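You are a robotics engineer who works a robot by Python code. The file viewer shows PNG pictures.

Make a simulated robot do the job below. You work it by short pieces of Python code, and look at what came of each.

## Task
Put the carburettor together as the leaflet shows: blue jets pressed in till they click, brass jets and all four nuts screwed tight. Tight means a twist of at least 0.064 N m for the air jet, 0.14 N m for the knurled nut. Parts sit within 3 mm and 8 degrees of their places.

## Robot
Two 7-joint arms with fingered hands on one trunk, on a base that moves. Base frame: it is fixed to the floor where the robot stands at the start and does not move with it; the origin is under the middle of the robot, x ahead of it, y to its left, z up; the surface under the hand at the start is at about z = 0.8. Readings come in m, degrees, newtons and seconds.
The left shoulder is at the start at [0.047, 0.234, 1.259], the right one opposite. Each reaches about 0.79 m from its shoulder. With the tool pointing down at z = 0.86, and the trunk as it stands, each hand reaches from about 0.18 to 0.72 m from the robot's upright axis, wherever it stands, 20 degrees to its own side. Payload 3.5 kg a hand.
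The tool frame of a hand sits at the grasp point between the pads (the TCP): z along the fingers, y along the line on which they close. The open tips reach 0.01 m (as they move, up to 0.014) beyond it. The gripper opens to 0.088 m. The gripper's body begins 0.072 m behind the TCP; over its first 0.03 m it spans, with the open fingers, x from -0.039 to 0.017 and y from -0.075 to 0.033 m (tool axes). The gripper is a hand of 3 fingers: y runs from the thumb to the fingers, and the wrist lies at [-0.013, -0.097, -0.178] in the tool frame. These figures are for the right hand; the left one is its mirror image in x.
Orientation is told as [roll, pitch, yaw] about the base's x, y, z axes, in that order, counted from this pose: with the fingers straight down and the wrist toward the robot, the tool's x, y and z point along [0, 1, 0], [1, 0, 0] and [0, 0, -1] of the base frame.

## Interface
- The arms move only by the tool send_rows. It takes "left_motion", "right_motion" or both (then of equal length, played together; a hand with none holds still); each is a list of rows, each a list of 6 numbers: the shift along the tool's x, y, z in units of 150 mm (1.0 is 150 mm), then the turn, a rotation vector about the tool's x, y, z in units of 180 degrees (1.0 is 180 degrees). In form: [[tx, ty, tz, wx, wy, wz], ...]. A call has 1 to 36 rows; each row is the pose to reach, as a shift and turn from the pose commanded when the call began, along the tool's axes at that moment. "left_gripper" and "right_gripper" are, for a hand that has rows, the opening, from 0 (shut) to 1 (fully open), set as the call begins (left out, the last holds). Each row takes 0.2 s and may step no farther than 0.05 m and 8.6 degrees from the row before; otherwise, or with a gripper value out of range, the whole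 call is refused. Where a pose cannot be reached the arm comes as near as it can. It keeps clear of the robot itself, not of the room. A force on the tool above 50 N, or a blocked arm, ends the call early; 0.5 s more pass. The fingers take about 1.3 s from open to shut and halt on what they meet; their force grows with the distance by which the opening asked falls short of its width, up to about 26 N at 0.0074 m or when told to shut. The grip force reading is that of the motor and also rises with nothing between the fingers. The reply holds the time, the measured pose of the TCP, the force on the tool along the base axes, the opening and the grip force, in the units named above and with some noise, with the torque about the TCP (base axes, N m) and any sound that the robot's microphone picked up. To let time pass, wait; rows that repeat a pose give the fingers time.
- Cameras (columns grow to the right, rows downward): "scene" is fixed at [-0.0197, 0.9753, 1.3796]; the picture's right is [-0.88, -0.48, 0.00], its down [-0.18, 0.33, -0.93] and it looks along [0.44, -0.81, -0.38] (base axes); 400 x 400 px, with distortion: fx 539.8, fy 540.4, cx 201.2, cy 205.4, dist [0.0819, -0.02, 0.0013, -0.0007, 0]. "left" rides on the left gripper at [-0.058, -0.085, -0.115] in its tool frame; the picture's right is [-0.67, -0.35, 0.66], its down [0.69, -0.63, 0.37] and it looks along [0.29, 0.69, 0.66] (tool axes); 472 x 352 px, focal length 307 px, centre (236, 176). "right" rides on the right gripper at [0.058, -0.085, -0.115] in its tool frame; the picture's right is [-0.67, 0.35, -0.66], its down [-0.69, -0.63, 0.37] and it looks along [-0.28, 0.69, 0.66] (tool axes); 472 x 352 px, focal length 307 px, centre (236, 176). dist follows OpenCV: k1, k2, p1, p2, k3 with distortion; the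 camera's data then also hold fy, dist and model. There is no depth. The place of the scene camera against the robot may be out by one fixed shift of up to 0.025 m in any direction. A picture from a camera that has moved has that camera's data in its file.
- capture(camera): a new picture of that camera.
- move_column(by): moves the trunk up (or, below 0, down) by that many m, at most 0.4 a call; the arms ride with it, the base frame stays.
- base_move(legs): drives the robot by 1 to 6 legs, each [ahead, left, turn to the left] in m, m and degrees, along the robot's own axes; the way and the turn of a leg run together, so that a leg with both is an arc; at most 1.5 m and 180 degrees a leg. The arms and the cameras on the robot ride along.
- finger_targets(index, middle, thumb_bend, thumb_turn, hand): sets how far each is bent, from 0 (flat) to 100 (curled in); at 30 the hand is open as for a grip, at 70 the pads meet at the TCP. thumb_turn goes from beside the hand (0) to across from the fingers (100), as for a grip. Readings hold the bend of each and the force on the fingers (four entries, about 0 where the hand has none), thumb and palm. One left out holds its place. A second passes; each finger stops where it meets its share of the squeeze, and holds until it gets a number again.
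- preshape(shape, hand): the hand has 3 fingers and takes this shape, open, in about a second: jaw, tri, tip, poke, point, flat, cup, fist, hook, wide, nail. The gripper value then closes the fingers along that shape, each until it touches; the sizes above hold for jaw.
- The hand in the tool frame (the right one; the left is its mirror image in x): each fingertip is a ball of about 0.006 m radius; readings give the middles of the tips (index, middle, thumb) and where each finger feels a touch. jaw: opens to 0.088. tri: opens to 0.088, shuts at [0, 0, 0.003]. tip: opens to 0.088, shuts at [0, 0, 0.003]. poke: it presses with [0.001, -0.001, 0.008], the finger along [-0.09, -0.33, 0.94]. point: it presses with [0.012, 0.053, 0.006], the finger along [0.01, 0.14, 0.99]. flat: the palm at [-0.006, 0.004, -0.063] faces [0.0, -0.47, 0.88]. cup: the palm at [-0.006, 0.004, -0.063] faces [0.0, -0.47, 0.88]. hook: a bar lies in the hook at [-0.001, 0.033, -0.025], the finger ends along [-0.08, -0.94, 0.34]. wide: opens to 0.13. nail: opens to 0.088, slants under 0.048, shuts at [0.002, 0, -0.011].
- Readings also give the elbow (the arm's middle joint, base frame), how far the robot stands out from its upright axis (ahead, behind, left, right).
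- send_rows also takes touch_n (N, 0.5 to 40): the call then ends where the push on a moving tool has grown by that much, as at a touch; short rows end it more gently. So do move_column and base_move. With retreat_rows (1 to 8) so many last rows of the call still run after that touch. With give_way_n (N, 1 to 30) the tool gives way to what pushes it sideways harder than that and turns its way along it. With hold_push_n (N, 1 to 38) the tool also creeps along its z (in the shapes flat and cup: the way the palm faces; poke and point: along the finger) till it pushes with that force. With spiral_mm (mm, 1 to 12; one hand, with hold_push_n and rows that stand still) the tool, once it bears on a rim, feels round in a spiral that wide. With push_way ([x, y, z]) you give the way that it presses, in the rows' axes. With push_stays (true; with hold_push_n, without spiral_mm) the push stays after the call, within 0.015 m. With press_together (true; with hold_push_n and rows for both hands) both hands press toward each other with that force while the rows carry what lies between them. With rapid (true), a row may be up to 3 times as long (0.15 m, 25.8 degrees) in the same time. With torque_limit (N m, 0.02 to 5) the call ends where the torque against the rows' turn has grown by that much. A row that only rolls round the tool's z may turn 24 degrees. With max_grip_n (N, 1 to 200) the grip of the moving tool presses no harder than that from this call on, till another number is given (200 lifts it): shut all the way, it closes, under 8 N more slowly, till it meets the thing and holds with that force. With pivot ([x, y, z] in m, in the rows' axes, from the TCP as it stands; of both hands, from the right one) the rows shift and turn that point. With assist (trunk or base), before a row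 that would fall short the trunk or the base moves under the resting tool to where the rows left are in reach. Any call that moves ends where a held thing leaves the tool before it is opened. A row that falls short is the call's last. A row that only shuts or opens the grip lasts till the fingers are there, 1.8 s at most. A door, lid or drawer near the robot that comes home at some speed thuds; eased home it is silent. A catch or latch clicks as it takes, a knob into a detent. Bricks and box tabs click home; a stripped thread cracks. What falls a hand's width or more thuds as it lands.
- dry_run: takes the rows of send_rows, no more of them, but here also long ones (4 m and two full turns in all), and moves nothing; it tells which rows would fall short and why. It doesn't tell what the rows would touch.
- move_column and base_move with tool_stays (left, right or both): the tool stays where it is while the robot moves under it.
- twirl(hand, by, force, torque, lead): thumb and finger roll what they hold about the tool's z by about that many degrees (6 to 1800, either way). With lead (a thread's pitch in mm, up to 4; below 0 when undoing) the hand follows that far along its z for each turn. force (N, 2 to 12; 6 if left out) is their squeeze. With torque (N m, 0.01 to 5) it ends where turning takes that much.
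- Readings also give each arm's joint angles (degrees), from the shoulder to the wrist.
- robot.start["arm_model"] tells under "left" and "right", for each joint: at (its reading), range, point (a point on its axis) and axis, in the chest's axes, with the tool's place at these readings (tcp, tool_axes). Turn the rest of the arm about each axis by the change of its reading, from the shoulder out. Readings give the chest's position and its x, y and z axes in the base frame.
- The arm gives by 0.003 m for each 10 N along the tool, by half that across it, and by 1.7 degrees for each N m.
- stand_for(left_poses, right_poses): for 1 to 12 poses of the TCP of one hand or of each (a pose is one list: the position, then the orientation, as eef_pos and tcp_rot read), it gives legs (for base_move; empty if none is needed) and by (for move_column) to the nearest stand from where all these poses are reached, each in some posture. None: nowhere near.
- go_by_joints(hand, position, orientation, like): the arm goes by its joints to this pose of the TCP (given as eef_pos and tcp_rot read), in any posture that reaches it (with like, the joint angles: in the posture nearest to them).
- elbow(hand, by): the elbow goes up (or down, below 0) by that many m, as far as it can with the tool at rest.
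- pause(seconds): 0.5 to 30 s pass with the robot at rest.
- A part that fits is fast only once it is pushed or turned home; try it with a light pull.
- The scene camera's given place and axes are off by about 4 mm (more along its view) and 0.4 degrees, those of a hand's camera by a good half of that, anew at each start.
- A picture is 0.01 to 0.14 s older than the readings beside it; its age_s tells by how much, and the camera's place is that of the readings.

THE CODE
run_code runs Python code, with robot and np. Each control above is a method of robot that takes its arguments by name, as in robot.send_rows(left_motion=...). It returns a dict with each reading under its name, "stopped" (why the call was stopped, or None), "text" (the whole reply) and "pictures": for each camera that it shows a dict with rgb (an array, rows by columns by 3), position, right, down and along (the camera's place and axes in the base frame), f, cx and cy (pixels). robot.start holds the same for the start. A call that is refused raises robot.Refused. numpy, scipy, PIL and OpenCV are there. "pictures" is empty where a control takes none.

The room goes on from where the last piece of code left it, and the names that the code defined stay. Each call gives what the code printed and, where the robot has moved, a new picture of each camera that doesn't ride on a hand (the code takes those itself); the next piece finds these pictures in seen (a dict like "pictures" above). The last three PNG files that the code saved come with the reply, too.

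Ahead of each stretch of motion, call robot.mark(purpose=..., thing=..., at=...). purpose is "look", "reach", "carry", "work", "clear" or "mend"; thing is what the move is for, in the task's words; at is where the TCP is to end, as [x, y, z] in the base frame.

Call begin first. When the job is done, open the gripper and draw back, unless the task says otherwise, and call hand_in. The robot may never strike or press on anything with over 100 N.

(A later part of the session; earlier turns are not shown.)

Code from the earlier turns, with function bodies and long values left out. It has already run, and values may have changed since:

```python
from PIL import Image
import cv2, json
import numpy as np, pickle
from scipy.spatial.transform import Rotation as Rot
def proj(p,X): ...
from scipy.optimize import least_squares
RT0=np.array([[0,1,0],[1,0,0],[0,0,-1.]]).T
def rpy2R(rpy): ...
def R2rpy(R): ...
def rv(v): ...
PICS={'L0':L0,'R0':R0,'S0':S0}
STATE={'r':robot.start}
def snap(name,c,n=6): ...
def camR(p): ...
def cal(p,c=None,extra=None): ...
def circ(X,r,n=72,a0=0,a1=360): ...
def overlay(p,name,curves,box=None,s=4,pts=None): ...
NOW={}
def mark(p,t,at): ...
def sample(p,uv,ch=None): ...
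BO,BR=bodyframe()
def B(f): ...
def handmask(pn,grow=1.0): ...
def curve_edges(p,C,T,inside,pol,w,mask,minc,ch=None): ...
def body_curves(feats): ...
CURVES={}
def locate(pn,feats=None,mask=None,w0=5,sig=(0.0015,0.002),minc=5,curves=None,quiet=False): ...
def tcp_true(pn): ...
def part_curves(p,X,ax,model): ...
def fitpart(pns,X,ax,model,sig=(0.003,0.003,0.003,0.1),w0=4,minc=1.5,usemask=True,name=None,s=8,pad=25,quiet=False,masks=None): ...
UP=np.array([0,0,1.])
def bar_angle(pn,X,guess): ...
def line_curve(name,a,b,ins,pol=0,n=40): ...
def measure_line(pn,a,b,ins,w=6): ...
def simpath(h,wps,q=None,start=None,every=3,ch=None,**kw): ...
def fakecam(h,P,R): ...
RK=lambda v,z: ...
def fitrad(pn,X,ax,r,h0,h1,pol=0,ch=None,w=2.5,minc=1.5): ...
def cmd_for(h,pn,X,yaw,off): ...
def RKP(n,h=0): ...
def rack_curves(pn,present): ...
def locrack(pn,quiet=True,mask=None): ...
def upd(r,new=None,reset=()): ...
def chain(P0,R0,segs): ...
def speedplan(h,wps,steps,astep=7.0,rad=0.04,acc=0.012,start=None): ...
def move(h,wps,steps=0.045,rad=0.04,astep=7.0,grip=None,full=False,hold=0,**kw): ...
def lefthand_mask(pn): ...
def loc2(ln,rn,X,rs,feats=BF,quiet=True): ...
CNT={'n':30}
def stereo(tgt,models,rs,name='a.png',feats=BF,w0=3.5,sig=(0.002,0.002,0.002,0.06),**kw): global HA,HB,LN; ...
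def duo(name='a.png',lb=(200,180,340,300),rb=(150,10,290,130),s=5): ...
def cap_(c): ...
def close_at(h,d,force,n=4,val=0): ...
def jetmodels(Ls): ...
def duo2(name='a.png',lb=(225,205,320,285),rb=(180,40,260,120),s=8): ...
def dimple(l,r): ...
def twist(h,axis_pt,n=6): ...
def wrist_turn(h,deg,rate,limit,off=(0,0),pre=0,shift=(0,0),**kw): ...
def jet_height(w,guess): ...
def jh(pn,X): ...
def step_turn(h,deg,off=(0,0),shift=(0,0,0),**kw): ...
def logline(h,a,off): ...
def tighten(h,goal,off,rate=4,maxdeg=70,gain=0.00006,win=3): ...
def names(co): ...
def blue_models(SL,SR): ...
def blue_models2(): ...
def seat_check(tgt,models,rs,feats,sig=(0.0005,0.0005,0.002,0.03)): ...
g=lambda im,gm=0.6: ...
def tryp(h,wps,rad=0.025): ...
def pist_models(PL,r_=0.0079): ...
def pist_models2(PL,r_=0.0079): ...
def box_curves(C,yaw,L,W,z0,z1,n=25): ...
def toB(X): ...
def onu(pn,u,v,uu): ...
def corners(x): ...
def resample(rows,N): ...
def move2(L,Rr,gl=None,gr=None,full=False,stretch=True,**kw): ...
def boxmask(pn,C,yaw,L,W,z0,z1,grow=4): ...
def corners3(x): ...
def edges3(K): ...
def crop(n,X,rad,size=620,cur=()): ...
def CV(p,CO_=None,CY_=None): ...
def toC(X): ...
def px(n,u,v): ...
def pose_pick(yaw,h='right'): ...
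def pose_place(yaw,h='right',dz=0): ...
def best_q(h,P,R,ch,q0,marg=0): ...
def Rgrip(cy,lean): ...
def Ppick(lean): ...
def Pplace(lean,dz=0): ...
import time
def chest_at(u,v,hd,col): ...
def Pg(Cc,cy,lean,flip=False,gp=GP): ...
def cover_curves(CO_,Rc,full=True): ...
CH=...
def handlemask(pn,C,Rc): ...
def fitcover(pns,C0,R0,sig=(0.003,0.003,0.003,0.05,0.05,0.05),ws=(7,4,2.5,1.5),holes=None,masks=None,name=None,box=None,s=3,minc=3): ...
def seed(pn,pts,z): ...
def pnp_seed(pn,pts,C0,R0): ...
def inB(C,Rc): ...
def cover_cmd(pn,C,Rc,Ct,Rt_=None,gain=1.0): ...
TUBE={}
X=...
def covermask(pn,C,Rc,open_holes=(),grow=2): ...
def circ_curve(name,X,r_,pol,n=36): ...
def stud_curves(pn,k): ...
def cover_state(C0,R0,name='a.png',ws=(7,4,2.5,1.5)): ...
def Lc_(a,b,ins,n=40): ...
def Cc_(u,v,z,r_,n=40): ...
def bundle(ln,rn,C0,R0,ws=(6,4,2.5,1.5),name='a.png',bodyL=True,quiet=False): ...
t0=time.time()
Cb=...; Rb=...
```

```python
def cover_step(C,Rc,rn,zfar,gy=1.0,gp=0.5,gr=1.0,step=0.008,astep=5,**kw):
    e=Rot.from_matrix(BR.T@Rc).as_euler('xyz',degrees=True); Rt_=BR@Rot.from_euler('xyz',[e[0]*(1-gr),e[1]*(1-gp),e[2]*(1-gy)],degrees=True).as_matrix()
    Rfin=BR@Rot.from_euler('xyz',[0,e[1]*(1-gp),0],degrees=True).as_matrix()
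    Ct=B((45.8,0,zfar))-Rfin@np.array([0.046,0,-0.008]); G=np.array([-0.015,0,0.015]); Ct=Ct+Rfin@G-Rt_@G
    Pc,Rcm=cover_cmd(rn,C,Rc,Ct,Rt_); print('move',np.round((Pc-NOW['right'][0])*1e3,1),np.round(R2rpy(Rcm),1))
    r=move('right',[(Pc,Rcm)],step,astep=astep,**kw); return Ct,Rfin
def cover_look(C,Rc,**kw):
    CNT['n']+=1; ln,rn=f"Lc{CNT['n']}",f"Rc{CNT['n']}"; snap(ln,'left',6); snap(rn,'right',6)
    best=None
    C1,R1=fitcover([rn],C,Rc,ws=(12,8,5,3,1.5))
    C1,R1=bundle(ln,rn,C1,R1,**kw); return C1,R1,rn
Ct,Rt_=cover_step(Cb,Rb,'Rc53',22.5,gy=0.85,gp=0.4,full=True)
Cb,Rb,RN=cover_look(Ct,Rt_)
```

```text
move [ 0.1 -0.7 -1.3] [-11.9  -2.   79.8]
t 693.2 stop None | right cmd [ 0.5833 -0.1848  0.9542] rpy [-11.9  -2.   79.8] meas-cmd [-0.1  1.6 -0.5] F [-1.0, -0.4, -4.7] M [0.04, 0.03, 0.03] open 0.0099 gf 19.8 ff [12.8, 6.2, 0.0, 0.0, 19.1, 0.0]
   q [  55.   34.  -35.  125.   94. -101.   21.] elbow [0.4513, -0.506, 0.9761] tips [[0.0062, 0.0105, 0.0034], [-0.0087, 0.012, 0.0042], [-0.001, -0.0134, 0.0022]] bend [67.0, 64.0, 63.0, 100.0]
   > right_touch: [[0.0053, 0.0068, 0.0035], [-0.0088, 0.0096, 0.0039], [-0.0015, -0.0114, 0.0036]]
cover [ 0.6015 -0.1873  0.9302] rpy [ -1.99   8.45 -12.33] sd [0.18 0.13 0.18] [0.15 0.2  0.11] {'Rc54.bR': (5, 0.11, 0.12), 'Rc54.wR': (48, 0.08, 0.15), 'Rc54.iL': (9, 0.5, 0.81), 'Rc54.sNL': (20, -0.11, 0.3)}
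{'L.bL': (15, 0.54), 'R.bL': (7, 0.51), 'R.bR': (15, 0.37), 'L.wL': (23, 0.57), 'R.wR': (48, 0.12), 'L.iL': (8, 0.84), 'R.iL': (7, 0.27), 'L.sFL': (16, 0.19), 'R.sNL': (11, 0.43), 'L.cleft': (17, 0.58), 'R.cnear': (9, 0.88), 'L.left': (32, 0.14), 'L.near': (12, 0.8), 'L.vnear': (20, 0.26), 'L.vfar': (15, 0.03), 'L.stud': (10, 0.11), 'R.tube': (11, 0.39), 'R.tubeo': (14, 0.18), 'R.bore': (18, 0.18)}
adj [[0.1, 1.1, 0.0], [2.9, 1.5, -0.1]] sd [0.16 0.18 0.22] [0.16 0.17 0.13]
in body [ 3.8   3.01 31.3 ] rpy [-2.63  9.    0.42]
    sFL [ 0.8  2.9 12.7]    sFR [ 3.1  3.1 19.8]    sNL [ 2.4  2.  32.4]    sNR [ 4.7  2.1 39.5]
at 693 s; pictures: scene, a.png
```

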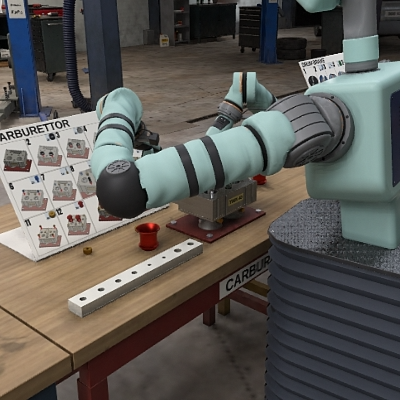

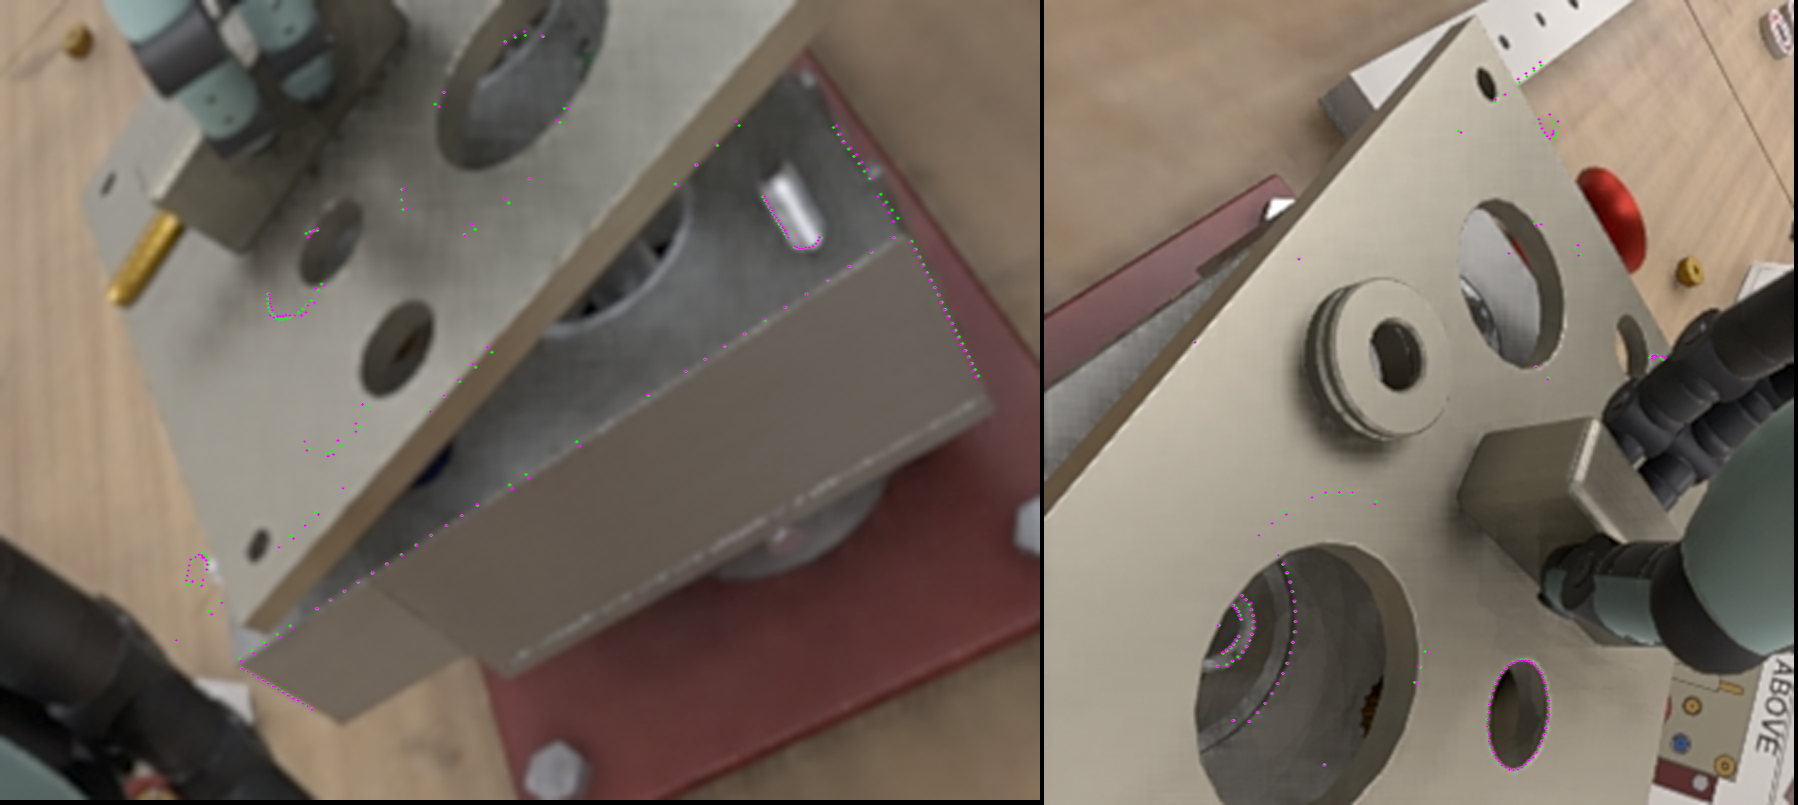

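```python
q=lambda u,v:((u-1044+.5)/2.5-.5,30+(v+.5)/2.5-.5)
pts=[((-80,78,0),q(1487,83)),((-92,90,0),q(1475,17)),((-47,45,0),q(1511,283)),((0,-31,0),q(1519,714)),((-47,-45,0),q(1308,680))]
PICS['Rc54'].pop('adj'); PICS['Lc54'].pop('adj')
Cb,Rb=pnp_seed('Rc54',pts,Cb,Rb); Cb,Rb=fitcover(['Rc54'],Cb,Rb); Cb,Rb=bundle('Lc54','Rc54',Cb,Rb)
def clear_of(C,Rc):
    out={}
    for k,h in (('studFL',17),('studFR',17),('studNL',17),('studNR',17),('wellL',16),('wellR',16),('idleL',15),('idleR',15),('pump',20),('boreL',13),('boreR',13)):
        out[k]=np.round(Rc.T@(B(k)+[0,0,h*1e-3]-C)*1e3+[0,0,8],1).tolist()
    print(out)
clear_of(Cb,Rb)
Pt,Rt=tcp_true('Rc54')
for t in STATE['r']['right_touch']: print('touch on cover',np.round(Rb.T@(Pt+Rt@np.array(t)-Cb)*1e3,1))
print(STATE['r']['text'])
```

```text
[-0.9  0.8 -0.6 -1.2  2.   0.8 -0.7  0.4  0.2 -0.6]
cover [ 0.5959 -0.1867  0.9306] rpy [-1.91  9.2  -2.29] sd [0.09 0.08 0.12] [0.08 0.08 0.05] {'Rc54.bL': (47, -0.15, 0.15), 'Rc54.bR': (38, -0.13, 0.17), 'Rc54.wR': (48, -0.04, 0.11), 'Rc54.iL': (29, 0.05, 0.14), 'Rc54.sNL': (24, -0.11, 0.15)}
{'L.bL': (33, 0.15), 'R.bL': (46, 0.25), 'R.bR': (38, 0.23), 'L.wL': (48, 0.11), 'R.wR': (48, 0.13), 'L.iL': (48, 0.08), 'R.iL': (31, 0.22), 'L.sFL': (20, 0.08), 'L.sFR': (13, 0.12), 'R.sNL': (20, 0.13), 'L.cleft': (36, 0.11), 'R.cnear': (30, 0.18), 'L.left': (28, 0.13), 'L.near': (16, 0.75), 'L.vnear': (20, 0.25), 'L.vfar': (15, 0.03), 'L.stud': (10, 0.11), 'R.tube': (10, 0.4), 'R.tubeo': (15, 0.25), 'R.bore': (20, 0.09)}
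adj [[0.2, 1.0, 0.1], [2.5, 1.4, 0.6]] sd [0.09 0.13 0.16] [0.1  0.1  0.08]
in body [-0.56  2.91 31.35] rpy [-1.7   9.13  9.81]
    sFL [-16.7   9.   13.9]    sFR [10.6 11.4 18.4]    sNL [-13.2 -12.2  33.9]    sNR [14.  -9.8 38.4]
{'studFL': [60.2, 66.2, 5.1], 'studFR': [34.0, -87.4, -3.7], 'studNL': [-62.4, 88.2, -13.9], 'studNR': [-88.6, -65.3, -22.7], 'wellL': [7.7, 28.0, -5.5], 'wellR': [-2.7, -33.0, -9.0], 'idleL': [14.6, 67.4, -4.2], 'idleR': [-9.3, -72.4, -12.2], 'pump': [-64.3, 9.3, -13.6], 'boreL': [-35.2, 50.1, -14.8], 'boreR': [-50.3, -38.5, -19.8]}
touch on cover [-21.2   9.1  16.4]
touch on cover [-7.6  9.8 21.2]
touch on cover [-17.2  -9.9  17.1]
time: 693.2
left_eef_pos: [0.6444, -0.0026, 0.9571]
left_tcp_rot: [-0.2, 0.1, -83.9]
left_contact_force: [0.3, 0.2, 0.1]
left_moment: [-0.01, -0.01, 0.03]
left_opening: 0.0277
left_gripper_force: 0.1
left_shape: tip
left_bend: [56.0, 93.0, 57.0, 100.0]
left_finger forces: [0.0, 0.0, 0.0, 0.0, 0.1, 0.0]
left_fingertips: [[-0.0011, 0.0215, 0.0039], [0.0082, -0.0035, -0.0395], [0.0003, -0.0212, 0.0026]]
left_joint angles: [53.7, 65.2, -33.8, 113.6, 121.5, -84.4, -2.2]
left_elbow: [0.4735, 0.3162, 1.0696]
right_eef_pos: [0.5847, -0.1827, 0.9538]
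right_tcp_rot: [-11.5, -2.0, 80.0]
right_contact_force: [-1.0, -0.4, -4.7]
right_moment: [0.04, 0.03, 0.03]
right_opening: 0.0099
right_gripper_force: 19.8
right_shape: jaw
right_bend: [67.0, 64.0, 63.0, 100.0]
right_finger forces: [12.8, 6.2, 0.0, 0.0, 19.1, 0.0]
right_fingertips: [[0.0062, 0.0105, 0.0034], [-0.0087, 0.012, 0.0042], [-0.001, -0.0134, 0.0022]]
right_touch: [[0.0053, 0.0068, 0.0035], [-0.0088, 0.0096, 0.0039], [-0.0015, -0.0114, 0.0036]]
right_joint angles: [54.7, 33.6, -34.7, 124.6, 94.3, -101.1, 21.1]
right_elbow: [0.4513, -0.506, 0.9761]
right joints allow a turn about the tool's z of: [70.0, -260.0]
trunk travel left (down, up): [-0.214, 0.24]
robot x, y, heading: [0.1786, -0.1325, -5.4]
stands out: [0.498, 0.259, 0.548, 0.419]
chest position: [0.1984, -0.1351, 1.1384]
chest axes: [[0.9838, -0.0895, -0.1552], [0.0905, 0.9959, -0.0006], [0.1546, -0.0135, 0.9879]]
at 693 s; pictures: a.png
```

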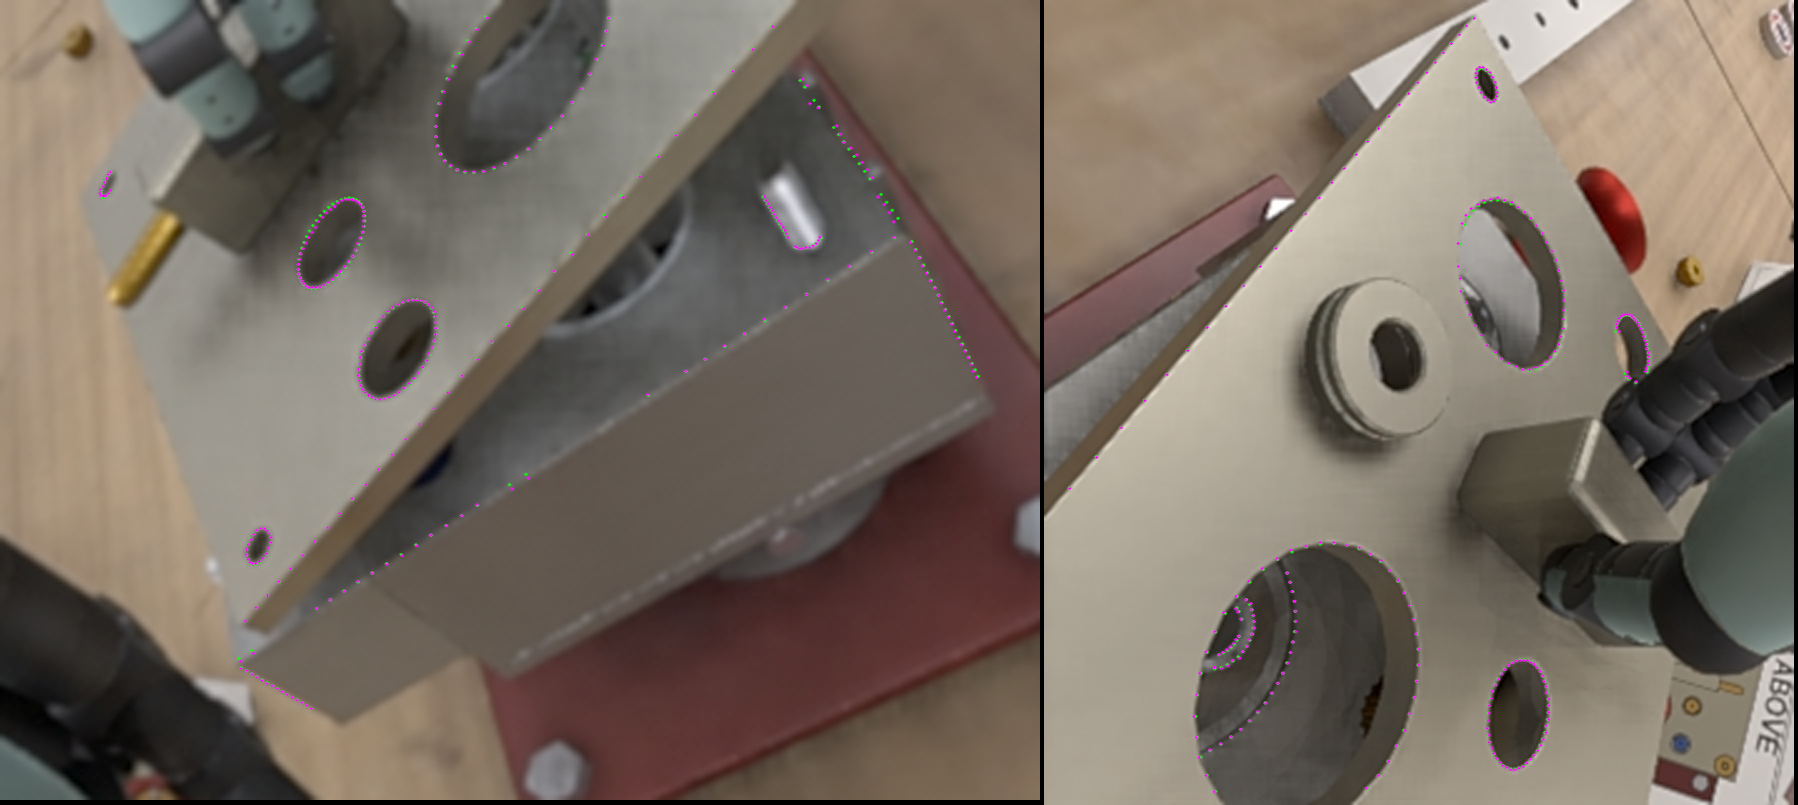

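```python
P,R=NOW['right']
mark('mend','cover',P+[0,0,0.009])
Pn=P+BR@np.array([0.001,-0.002,0.009])
r=move('right',[(P+[0,0,0.007],R),(Pn,rpy2R([-1,-1,77]))],[0.005,0.02],rad=0.002,astep=6,full=True)
def reseed(rn,C,Rc,yaws=(-8,-4,0,4,8,12),pitches=(3,6,9,12)):
    """coarse search of yaw and pitch about the grip point by edge strength"""
    p=cal(rn); G=np.array([-0.017,0,0.018]); Pt,Rt=tcp_true(rn); Gw=Pt+Rt@[0,-0.0012,0.003]; best=[]
    L=np.vstack([Cc_(u,v,0,r_,24)[0] for k,(u,v,r_) in CH.items() if k in ('bL','bR','wR','sNL')]); Lo=np.vstack([Cc_(u,v,0,r_+1.6,24)[0] for k,(u,v,r_) in CH.items() if k in ('bL','bR','wR','sNL')]); Li=2*L-Lo
    for y in np.arange(-14,14.1,1):
      for pt in np.arange(-4,16.1,1):
        for ro in (-3,-1.5,0,1.5):
          for dz in (-0.002,0,0.002):
            Q=BR@Rot.from_euler('xyz',[ro,pt,y],degrees=True).as_matrix(); O=Gw-Q@(G+[0,0,dz])
            sc=np.clip(sample(p,proj(p,O+Lo@Q.T)[None],None)-sample(p,proj(p,O+Li@Q.T)[None],None),-20,40).mean(); best.append((sc,O,Q))
    sc,O,Q=max(best,key=lambda b:b[0]); print('seed',round(sc,1),end=' '); inB(O,Q); return O,Q
def cover_look(C=None,Rc=None,**kw):
    CNT['n']+=1; ln,rn=f"Lc{CNT['n']}",f"Rc{CNT['n']}"; snap(ln,'left',6); snap(rn,'right',6)
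    if C is None: C,Rc=reseed(rn,None,None)
    C1,R1=fitcover([rn],C,Rc,ws=(9,6,3,1.5))
    C1,R1=bundle(ln,rn,C1,R1,**kw); return C1,R1,rn
Cb,Rb,RN=cover_look(); clear_of(Cb,Rb)
def touches(rn,C,Rc):
    Pt,Rt=tcp_true(rn); print('touches',[np.round(Rc.T@(Pt+Rt@np.array(t)-C)*1e3,1).tolist() if t else None for t in STATE['r']['right_touch']])
touches(RN,Cb,Rb)
```

```text
t 695.1 stop None | right cmd [ 0.5839 -0.187   0.9632] rpy [-1. -1. 77.] meas-cmd [-0.7  0.3  1. ] F [0.5, 0.8, -5.1] M [0.02, -0.08, -0.04] open 0.0109 gf 20.2 ff [11.4, 6.9, 0.0, 0.0, 18.1, 0.1]
   q [  59.   36.  -35.  119.  105. -101.   26.] elbow [0.4636, -0.5143, 0.9992] tips [[0.0045, 0.0113, 0.0038], [-0.0081, 0.0119, 0.0031], [0.0001, -0.0126, 0.0018]] bend [65.0, 65.0, 63.0, 100.0]
   > right_touch: [[0.0052, 0.0084, 0.0028], [-0.0075, 0.0082, 0.0022], [-0.0005, -0.0098, 0.0015]]
seed 35.9 in body [-4.33 -5.51 39.45] rpy [-3. 15. -4.]
cover [ 0.5939 -0.1919  0.9392] rpy [ -2.04  14.03 -14.86] sd [0.08 0.08 0.13] [0.09 0.13 0.04] {'Rc55.bL': (38, -0.02, 0.14), 'Rc55.bR': (48, -0.13, 0.2), 'Rc55.wR': (48, -0.18, 0.19), 'Rc55.iL': (12, 0.03, 0.1), 'Rc55.sNL': (24, -0.12, 0.12)}
{'L.bL': (32, 0.23), 'R.bL': (36, 0.23), 'R.bR': (48, 0.25), 'L.wL': (48, 0.19), 'R.wR': (48, 0.12), 'L.iL': (48, 0.13), 'R.iL': (13, 0.07), 'L.sFL': (20, 0.07), 'L.sNL': (9, 0.3), 'R.sNL': (20, 0.1), 'L.cleft': (39, 0.13), 'R.cnear': (31, 0.19), 'L.left': (27, 0.53), 'L.near': (26, 0.66), 'L.far': (6, 0.12), 'L.vnear': (20, 0.07), 'L.vfar': (15, 0.06), 'L.stud': (11, 0.11), 'R.tube': (29, 0.44), 'R.tubeo': (37, 0.38), 'R.bore': (28, 0.16)}
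adj [[0.2, 1.4, 0.3], [1.0, 1.5, -0.0]] sd [0.09 0.12 0.2 ] [0.1  0.11 0.07]
in body [-3.17 -2.46 39.1 ] rpy [-1.68 13.97 -2.56]
    sFL [-3.6 -4.7 18. ]    sFR [-9.5 -4.5 22.5]    sNL [ 0.3  0.8 48.4]    sNR [-5.6  0.9 52.9]
{'studFL': [49.5, 82.9, -0.0], 'studFR': [56.3, -73.0, -2.9], 'studNL': [-72.6, 78.1, -30.6], 'studNR': [-65.9, -77.7, -33.5], 'wellL': [7.2, 34.2, -13.0], 'wellR': [9.9, -27.7, -14.2], 'idleL': [5.7, 74.2, -13.2], 'idleR': [11.9, -67.7, -15.9], 'pump': [-58.3, 0.6, -26.2], 'boreL': [-38.2, 46.5, -27.1], 'boreR': [-34.3, -43.4, -28.7]}
touches [[-22.7, 8.9, 17.7], [-10.6, 9.0, 21.6], [-16.9, -9.2, 19.7]]
at 695 s; pictures: scene, a.png
```

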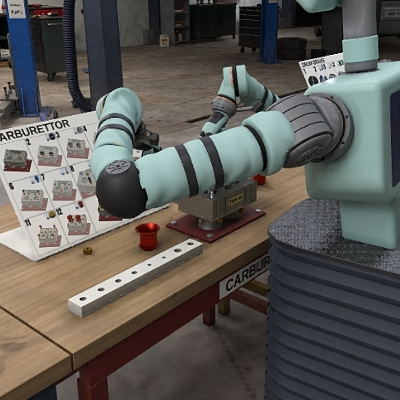

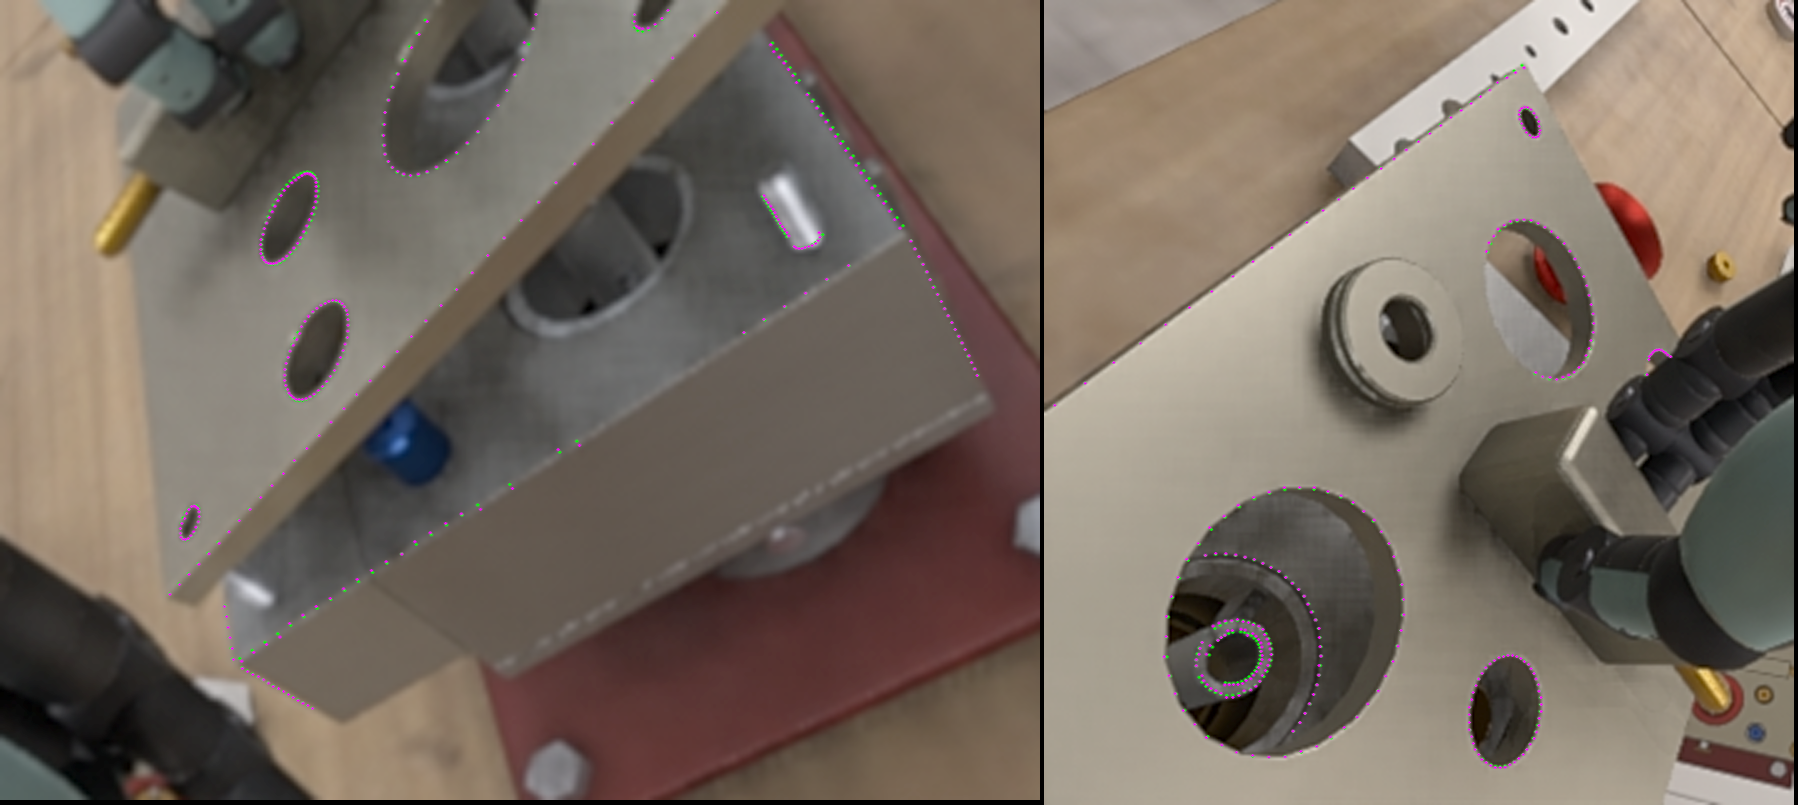

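```python
def cover_to(C,Rc,rn,rpy,hole,z,du=0,dv=0,step=0.008,astep=4,**kw):
    Rt_=BR@Rot.from_euler('xyz',rpy,degrees=True).as_matrix(); u,v=CH[hole][:2] if isinstance(hole,str) else hole
    Ct=B((u+du,v+dv,z))-Rt_@np.array([u*1e-3,v*1e-3,-0.008])
    Pc,Rcm=cover_cmd(rn,C,Rc,Ct,Rt_); print('move',np.round(BR.T@(Pc-NOW['right'][0])*1e3,1),np.round(R2rpy(Rcm),1))
    r=move('right',[(Pc,Rcm)],step,astep=astep,**kw); return Ct,Rt_
print(STATE['r']['time'],NOW['right'][0],R2rpy(NOW['right'][1]))
mark('carry','cover',B((-15,0,26)))
Ct,Rt_=cover_to(Cb,Rb,RN,[-1.7,6,0],'sFL',17.0,du=-0.3,step=0.012,full=True)
Cb,Rb,RN=cover_look(); clear_of(Cb,Rb); touches(RN,Cb,Rb)
```

```text
695.1 [ 0.5839 -0.187   0.9632] [-1. -1. 77.]
move [ 0.8  2.2 -9. ] [-9.  -0.8 79.7]
t 697.5 stop None | right cmd [ 0.5851 -0.185   0.9542] rpy [-9.  -0.8 79.7] meas-cmd [-0.1  1.4 -0. ] F [0.1, -1.0, -4.2] M [0.05, 0.0, -0.01] open 0.011 gf 19.9 ff [12.6, 5.9, 0.1, 0.1, 18.0, 0.1]
   q [  56.   34.  -35.  122.   98. -102.   23.] elbow [0.4555, -0.5085, 0.983] tips [[0.0027, 0.0113, 0.0031], [-0.0081, 0.0119, 0.0031], [-0.001, -0.0132, 0.0028]] bend [65.0, 65.0, 63.0, 100.0]
   > right_touch: [[0.0025, 0.0083, 0.003], [-0.0082, 0.0085, 0.0029], [-0.0007, -0.0105, 0.0024]]
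seed 38.4 in body [-0.62 -0.98 31.29] rpy [-3.  8.  1.]
cover [ 0.5989 -0.1889  0.9309] rpy [ -2.96   8.23 -11.09] sd [0.09 0.07 0.12] [0.08 0.11 0.05] {'Rc56.bL': (47, -0.19, 0.2), 'Rc56.bR': (48, -0.16, 0.19), 'Rc56.wR': (48, -0.07, 0.12), 'Rc56.iL': (16, 0.01, 0.11), 'Rc56.sNL': (24, -0.1, 0.1)}
{'L.bL': (48, 0.12), 'R.bL': (47, 0.29), 'R.bR': (48, 0.21), 'L.wL': (48, 0.12), 'R.wR': (48, 0.17), 'L.iL': (48, 0.05), 'R.iL': (16, 0.19), 'L.sFL': (20, 0.06), 'L.sNL': (20, 0.1), 'R.sNL': (20, 0.18), 'L.cleft': (40, 0.08), 'R.cnear': (31, 0.16), 'L.left': (22, 0.16), 'L.near': (16, 0.86), 'L.vnear': (20, 0.11), 'L.vfar': (15, 0.07), 'L.stud': (9, 0.15), 'R.tube': (19, 0.91), 'R.tubeo': (28, 0.36), 'R.bore': (26, 0.1)}
adj [[-0.0, 1.2, -0.1], [2.0, -0.0, 0.3]] sd [0.09 0.11 0.17] [0.1  0.11 0.07]
in body [ 2.71  0.09 31.16] rpy [-2.61  8.12  1.08]
    sFL [-0.8  0.5 13.2]    sFR [ 3.1  0.7 20.3]    sNL [ 0.4 -1.9 31. ]    sNR [ 4.4 -1.7 38.1]
{'studFL': [46.3, 77.4, 3.8], 'studFR': [43.4, -78.4, -3.7], 'studNL': [-78.4, 80.5, -13.8], 'studNR': [-81.3, -75.3, -21.4], 'wellL': [0.0, 31.6, -5.9], 'wellR': [-1.1, -30.3, -8.9], 'idleL': [0.9, 71.6, -4.9], 'idleR': [-1.7, -70.2, -11.8], 'pump': [-68.4, 2.2, -13.0], 'boreL': [-45.8, 46.9, -14.8], 'boreR': [-47.5, -43.0, -19.1]}
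touches [[-20.9, 9.0, 18.0], [-10.7, 9.2, 21.2], [-17.9, -9.8, 18.5]]
at 698 s; pictures: scene, a.png
```

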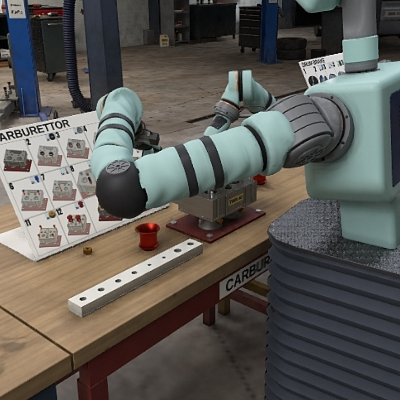

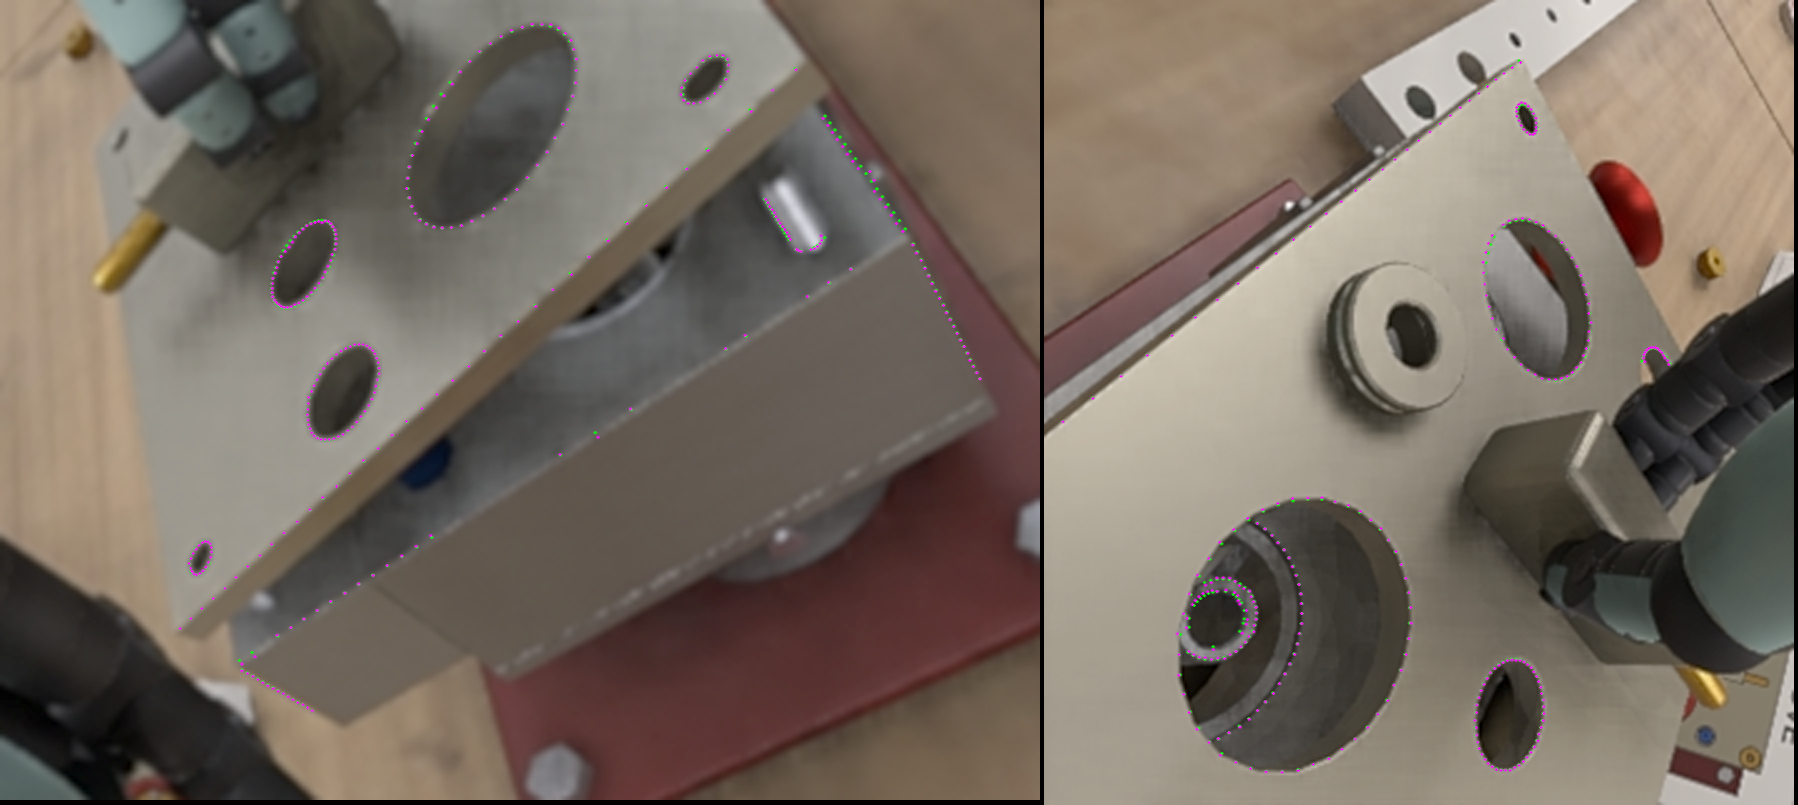

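```python
Ct,Rt_=cover_to(Cb,Rb,RN,[-1.6,7.2,-0.2],'sFL',12.8,du=-0.7,dv=0.3,step=0.004,full=True)
Cb,Rb,RN=cover_look(Ct,Rt_); clear_of(Cb,Rb); touches(RN,Cb,Rb)
```

```text
move [-2.4  0.6 -2.7] [-9.9 -1.7 78.3]
t 698.9 stop None | right cmd [ 0.5829 -0.1839  0.9514] rpy [-9.9 -1.7 78.3] meas-cmd [-1.3  2.4 -0.6] F [0.7, -0.8, -4.2] M [0.0, 0.02, -0.02] open 0.0114 gf 19.8 ff [12.7, 6.0, 0.0, 0.0, 18.3, 0.0]
   q [  55.   34.  -35.  124.   95. -102.   23.] elbow [0.4529, -0.5049, 0.9811] tips [[0.0027, 0.0113, 0.0031], [-0.0081, 0.0112, 0.0025], [0.0005, -0.014, 0.0027]] bend [65.0, 66.0, 63.0, 100.0]
   > right_touch: [[0.0022, 0.0077, 0.003], [-0.0074, 0.0076, 0.0027], [0.0, -0.0104, 0.0026]]
cover [ 0.5952 -0.1875  0.9282] rpy [ -1.58   6.66 -13.62] sd [0.09 0.08 0.12] [0.08 0.11 0.05] {'Rc57.bL': (47, -0.18, 0.18), 'Rc57.bR': (48, -0.11, 0.17), 'Rc57.wR': (48, -0.1, 0.15), 'Rc57.iL': (13, -0.01, 0.08), 'Rc57.sNL': (24, -0.14, 0.14)}
{'L.bL': (48, 0.16), 'R.bL': (47, 0.27), 'R.bR': (48, 0.22), 'L.wL': (48, 0.16), 'R.wR': (48, 0.17), 'L.iL': (48, 0.08), 'R.iL': (13, 0.14), 'L.sFL': (20, 0.06), 'L.sNL': (20, 0.11), 'R.sNL': (20, 0.19), 'L.cleft': (40, 0.1), 'R.cnear': (31, 0.12), 'L.left': (32, 0.1), 'L.near': (10, 0.86), 'L.vnear': (20, 0.1), 'L.vfar': (15, 0.07), 'L.stud': (10, 0.29), 'R.tube': (18, 1.08), 'R.tubeo': (40, 0.18), 'R.bore': (27, 0.19)}
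adj [[-0.1, 1.3, -0.2], [3.2, -0.1, -0.0]] sd [0.09 0.1  0.16] [0.1  0.11 0.07]
in body [ 0.05  0.83 28.11] rpy [-1.14  6.49 -1.49]
    sFL [ 0.7 -0.5 13.4]    sFR [-3.  -0.5 16.5]    sNL [ 1.5  2.7 27.7]    sNR [-2.2  2.8 30.8]
{'studFL': [44.9, 78.4, 3.5], 'studFR': [48.9, -77.5, 0.8], 'studNL': [-80.2, 75.4, -10.8], 'studNR': [-76.2, -80.5, -13.5], 'wellL': [0.5, 30.4, -3.5], 'wellR': [2.1, -31.6, -4.6], 'idleL': [-0.4, 70.4, -3.8], 'idleR': [3.3, -71.5, -6.2], 'pump': [-66.6, -2.3, -7.8], 'boreL': [-46.2, 43.3, -11.6], 'boreR': [-43.8, -46.6, -13.1]}
touches [[-20.4, 8.4, 18.1], [-11.3, 8.6, 21.1], [-17.7, -9.6, 18.4]]
at 699 s; pictures: scene, a.png
```

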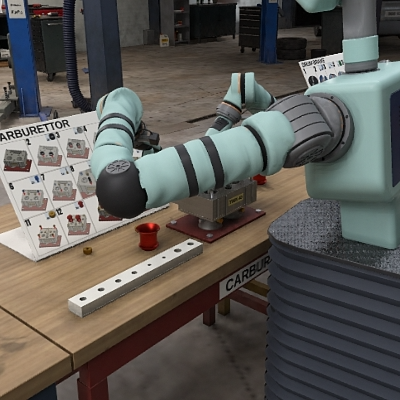

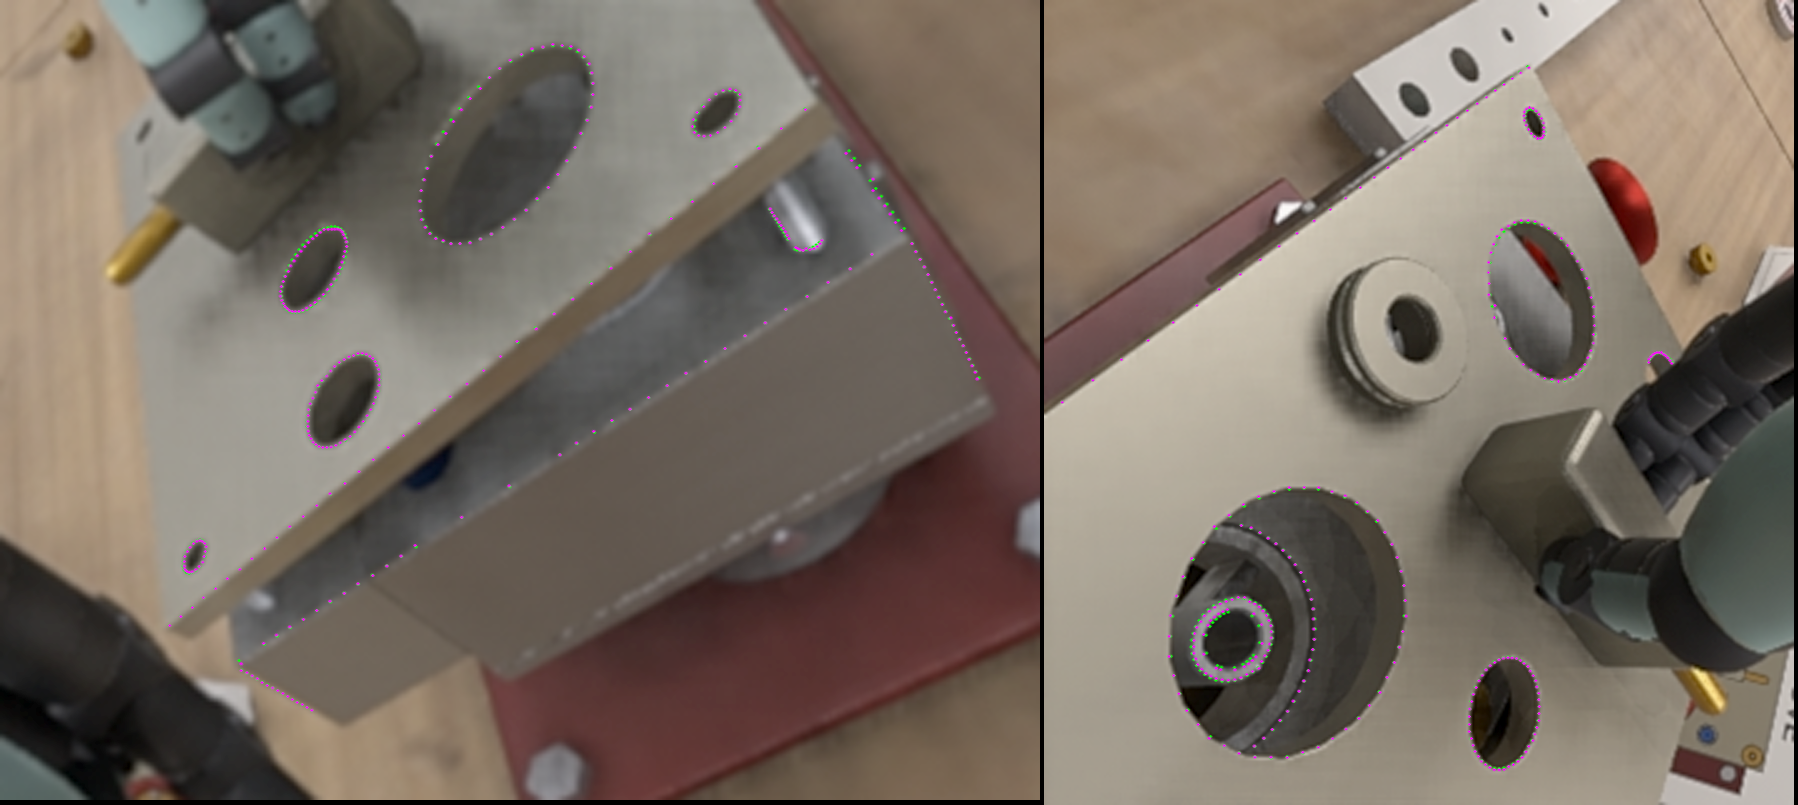

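```python
Ct,Rt_=cover_to(Cb,Rb,RN,[-0.8,6.2,-0.3],'sFL',12.9,du=0.3,dv=-0.2,step=0.0012,astep=20,full=True)
Cb,Rb,RN=cover_look(Ct,Rt_); clear_of(Cb,Rb); touches(RN,Cb,Rb)
```

```text
move [ 0.9 -1.1 -1.3] [-10.2  -2.1  79.5]
t 700.0 stop None | right cmd [ 0.5836 -0.1853  0.9501] rpy [-10.2  -2.1  79.5] meas-cmd [ 0.1  1.5 -0.3] F [-0.7, 0.2, -5.7] M [0.0, 0.02, 0.0] open 0.0115 gf 20.4 ff [12.9, 5.8, 0.0, 0.0, 18.1, 0.0]
   q [  54.   34.  -35.  124.   95. -101.   21.] elbow [0.4464, -0.5053, 0.9753] tips [[0.0027, 0.0113, 0.0031], [-0.0081, 0.0112, 0.0025], [0.0005, -0.014, 0.0027]] bend [65.0, 66.0, 63.0, 100.0]
   > right_touch: [[0.0032, 0.0081, 0.0034], [-0.0079, 0.0086, 0.0026], [0.0003, -0.0094, 0.0016]]
cover [ 0.5969 -0.1889  0.927 ] rpy [ -0.77   7.45 -12.64] sd [0.09 0.08 0.12] [0.08 0.12 0.05] {'Rc58.bL': (46, -0.18, 0.18), 'Rc58.bR': (48, -0.11, 0.19), 'Rc58.wR': (48, -0.15, 0.17), 'Rc58.iL': (15, 0.04, 0.09), 'Rc58.sNL': (24, -0.15, 0.15)}
{'L.bL': (48, 0.18), 'R.bL': (45, 0.28), 'R.bR': (48, 0.16), 'L.wL': (48, 0.15), 'R.wR': (48, 0.15), 'L.iL': (48, 0.06), 'R.iL': (15, 0.27), 'L.sFL': (20, 0.06), 'L.sNL': (20, 0.13), 'R.sNL': (20, 0.2), 'L.cleft': (40, 0.11), 'R.cnear': (31, 0.09), 'L.left': (30, 0.11), 'L.near': (13, 0.94), 'L.vnear': (20, 0.13), 'L.vfar': (15, 0.03), 'L.stud': (10, 0.28), 'R.tube': (21, 1.05), 'R.tubeo': (40, 0.22), 'R.bore': (27, 0.31)}
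adj [[0.0, 1.1, -0.4], [2.5, 0.2, -0.6]] sd [0.09 0.11 0.16] [0.1  0.11 0.07]
in body [ 1.38  0.03 26.41] rpy [-0.36  7.17 -0.54]
    sFL [ 0.7 -0.4 12.2]    sFR [-0.7 -0.4 13.2]    sNL [ 1.7  0.7 28. ]    sNR [ 0.3  0.7 28.9]
{'studFL': [44.7, 78.4, 4.6], 'studFR': [46.2, -77.6, 3.8], 'studNL': [-80.3, 77.3, -11.1], 'studNR': [-78.8, -78.7, -11.9], 'wellL': [-0.4, 31.0, -2.3], 'wellR': [0.2, -31.0, -2.7], 'idleL': [-0.6, 71.0, -3.1], 'idleR': [0.7, -71.0, -3.9], 'pump': [-68.0, -0.6, -7.0], 'boreL': [-46.7, 44.6, -11.1], 'boreR': [-45.9, -45.4, -11.6]}
touches [[-21.2, 8.8, 17.4], [-10.9, 9.6, 21.5], [-18.3, -8.7, 19.3]]
at 700 s; pictures: scene, a.png
```

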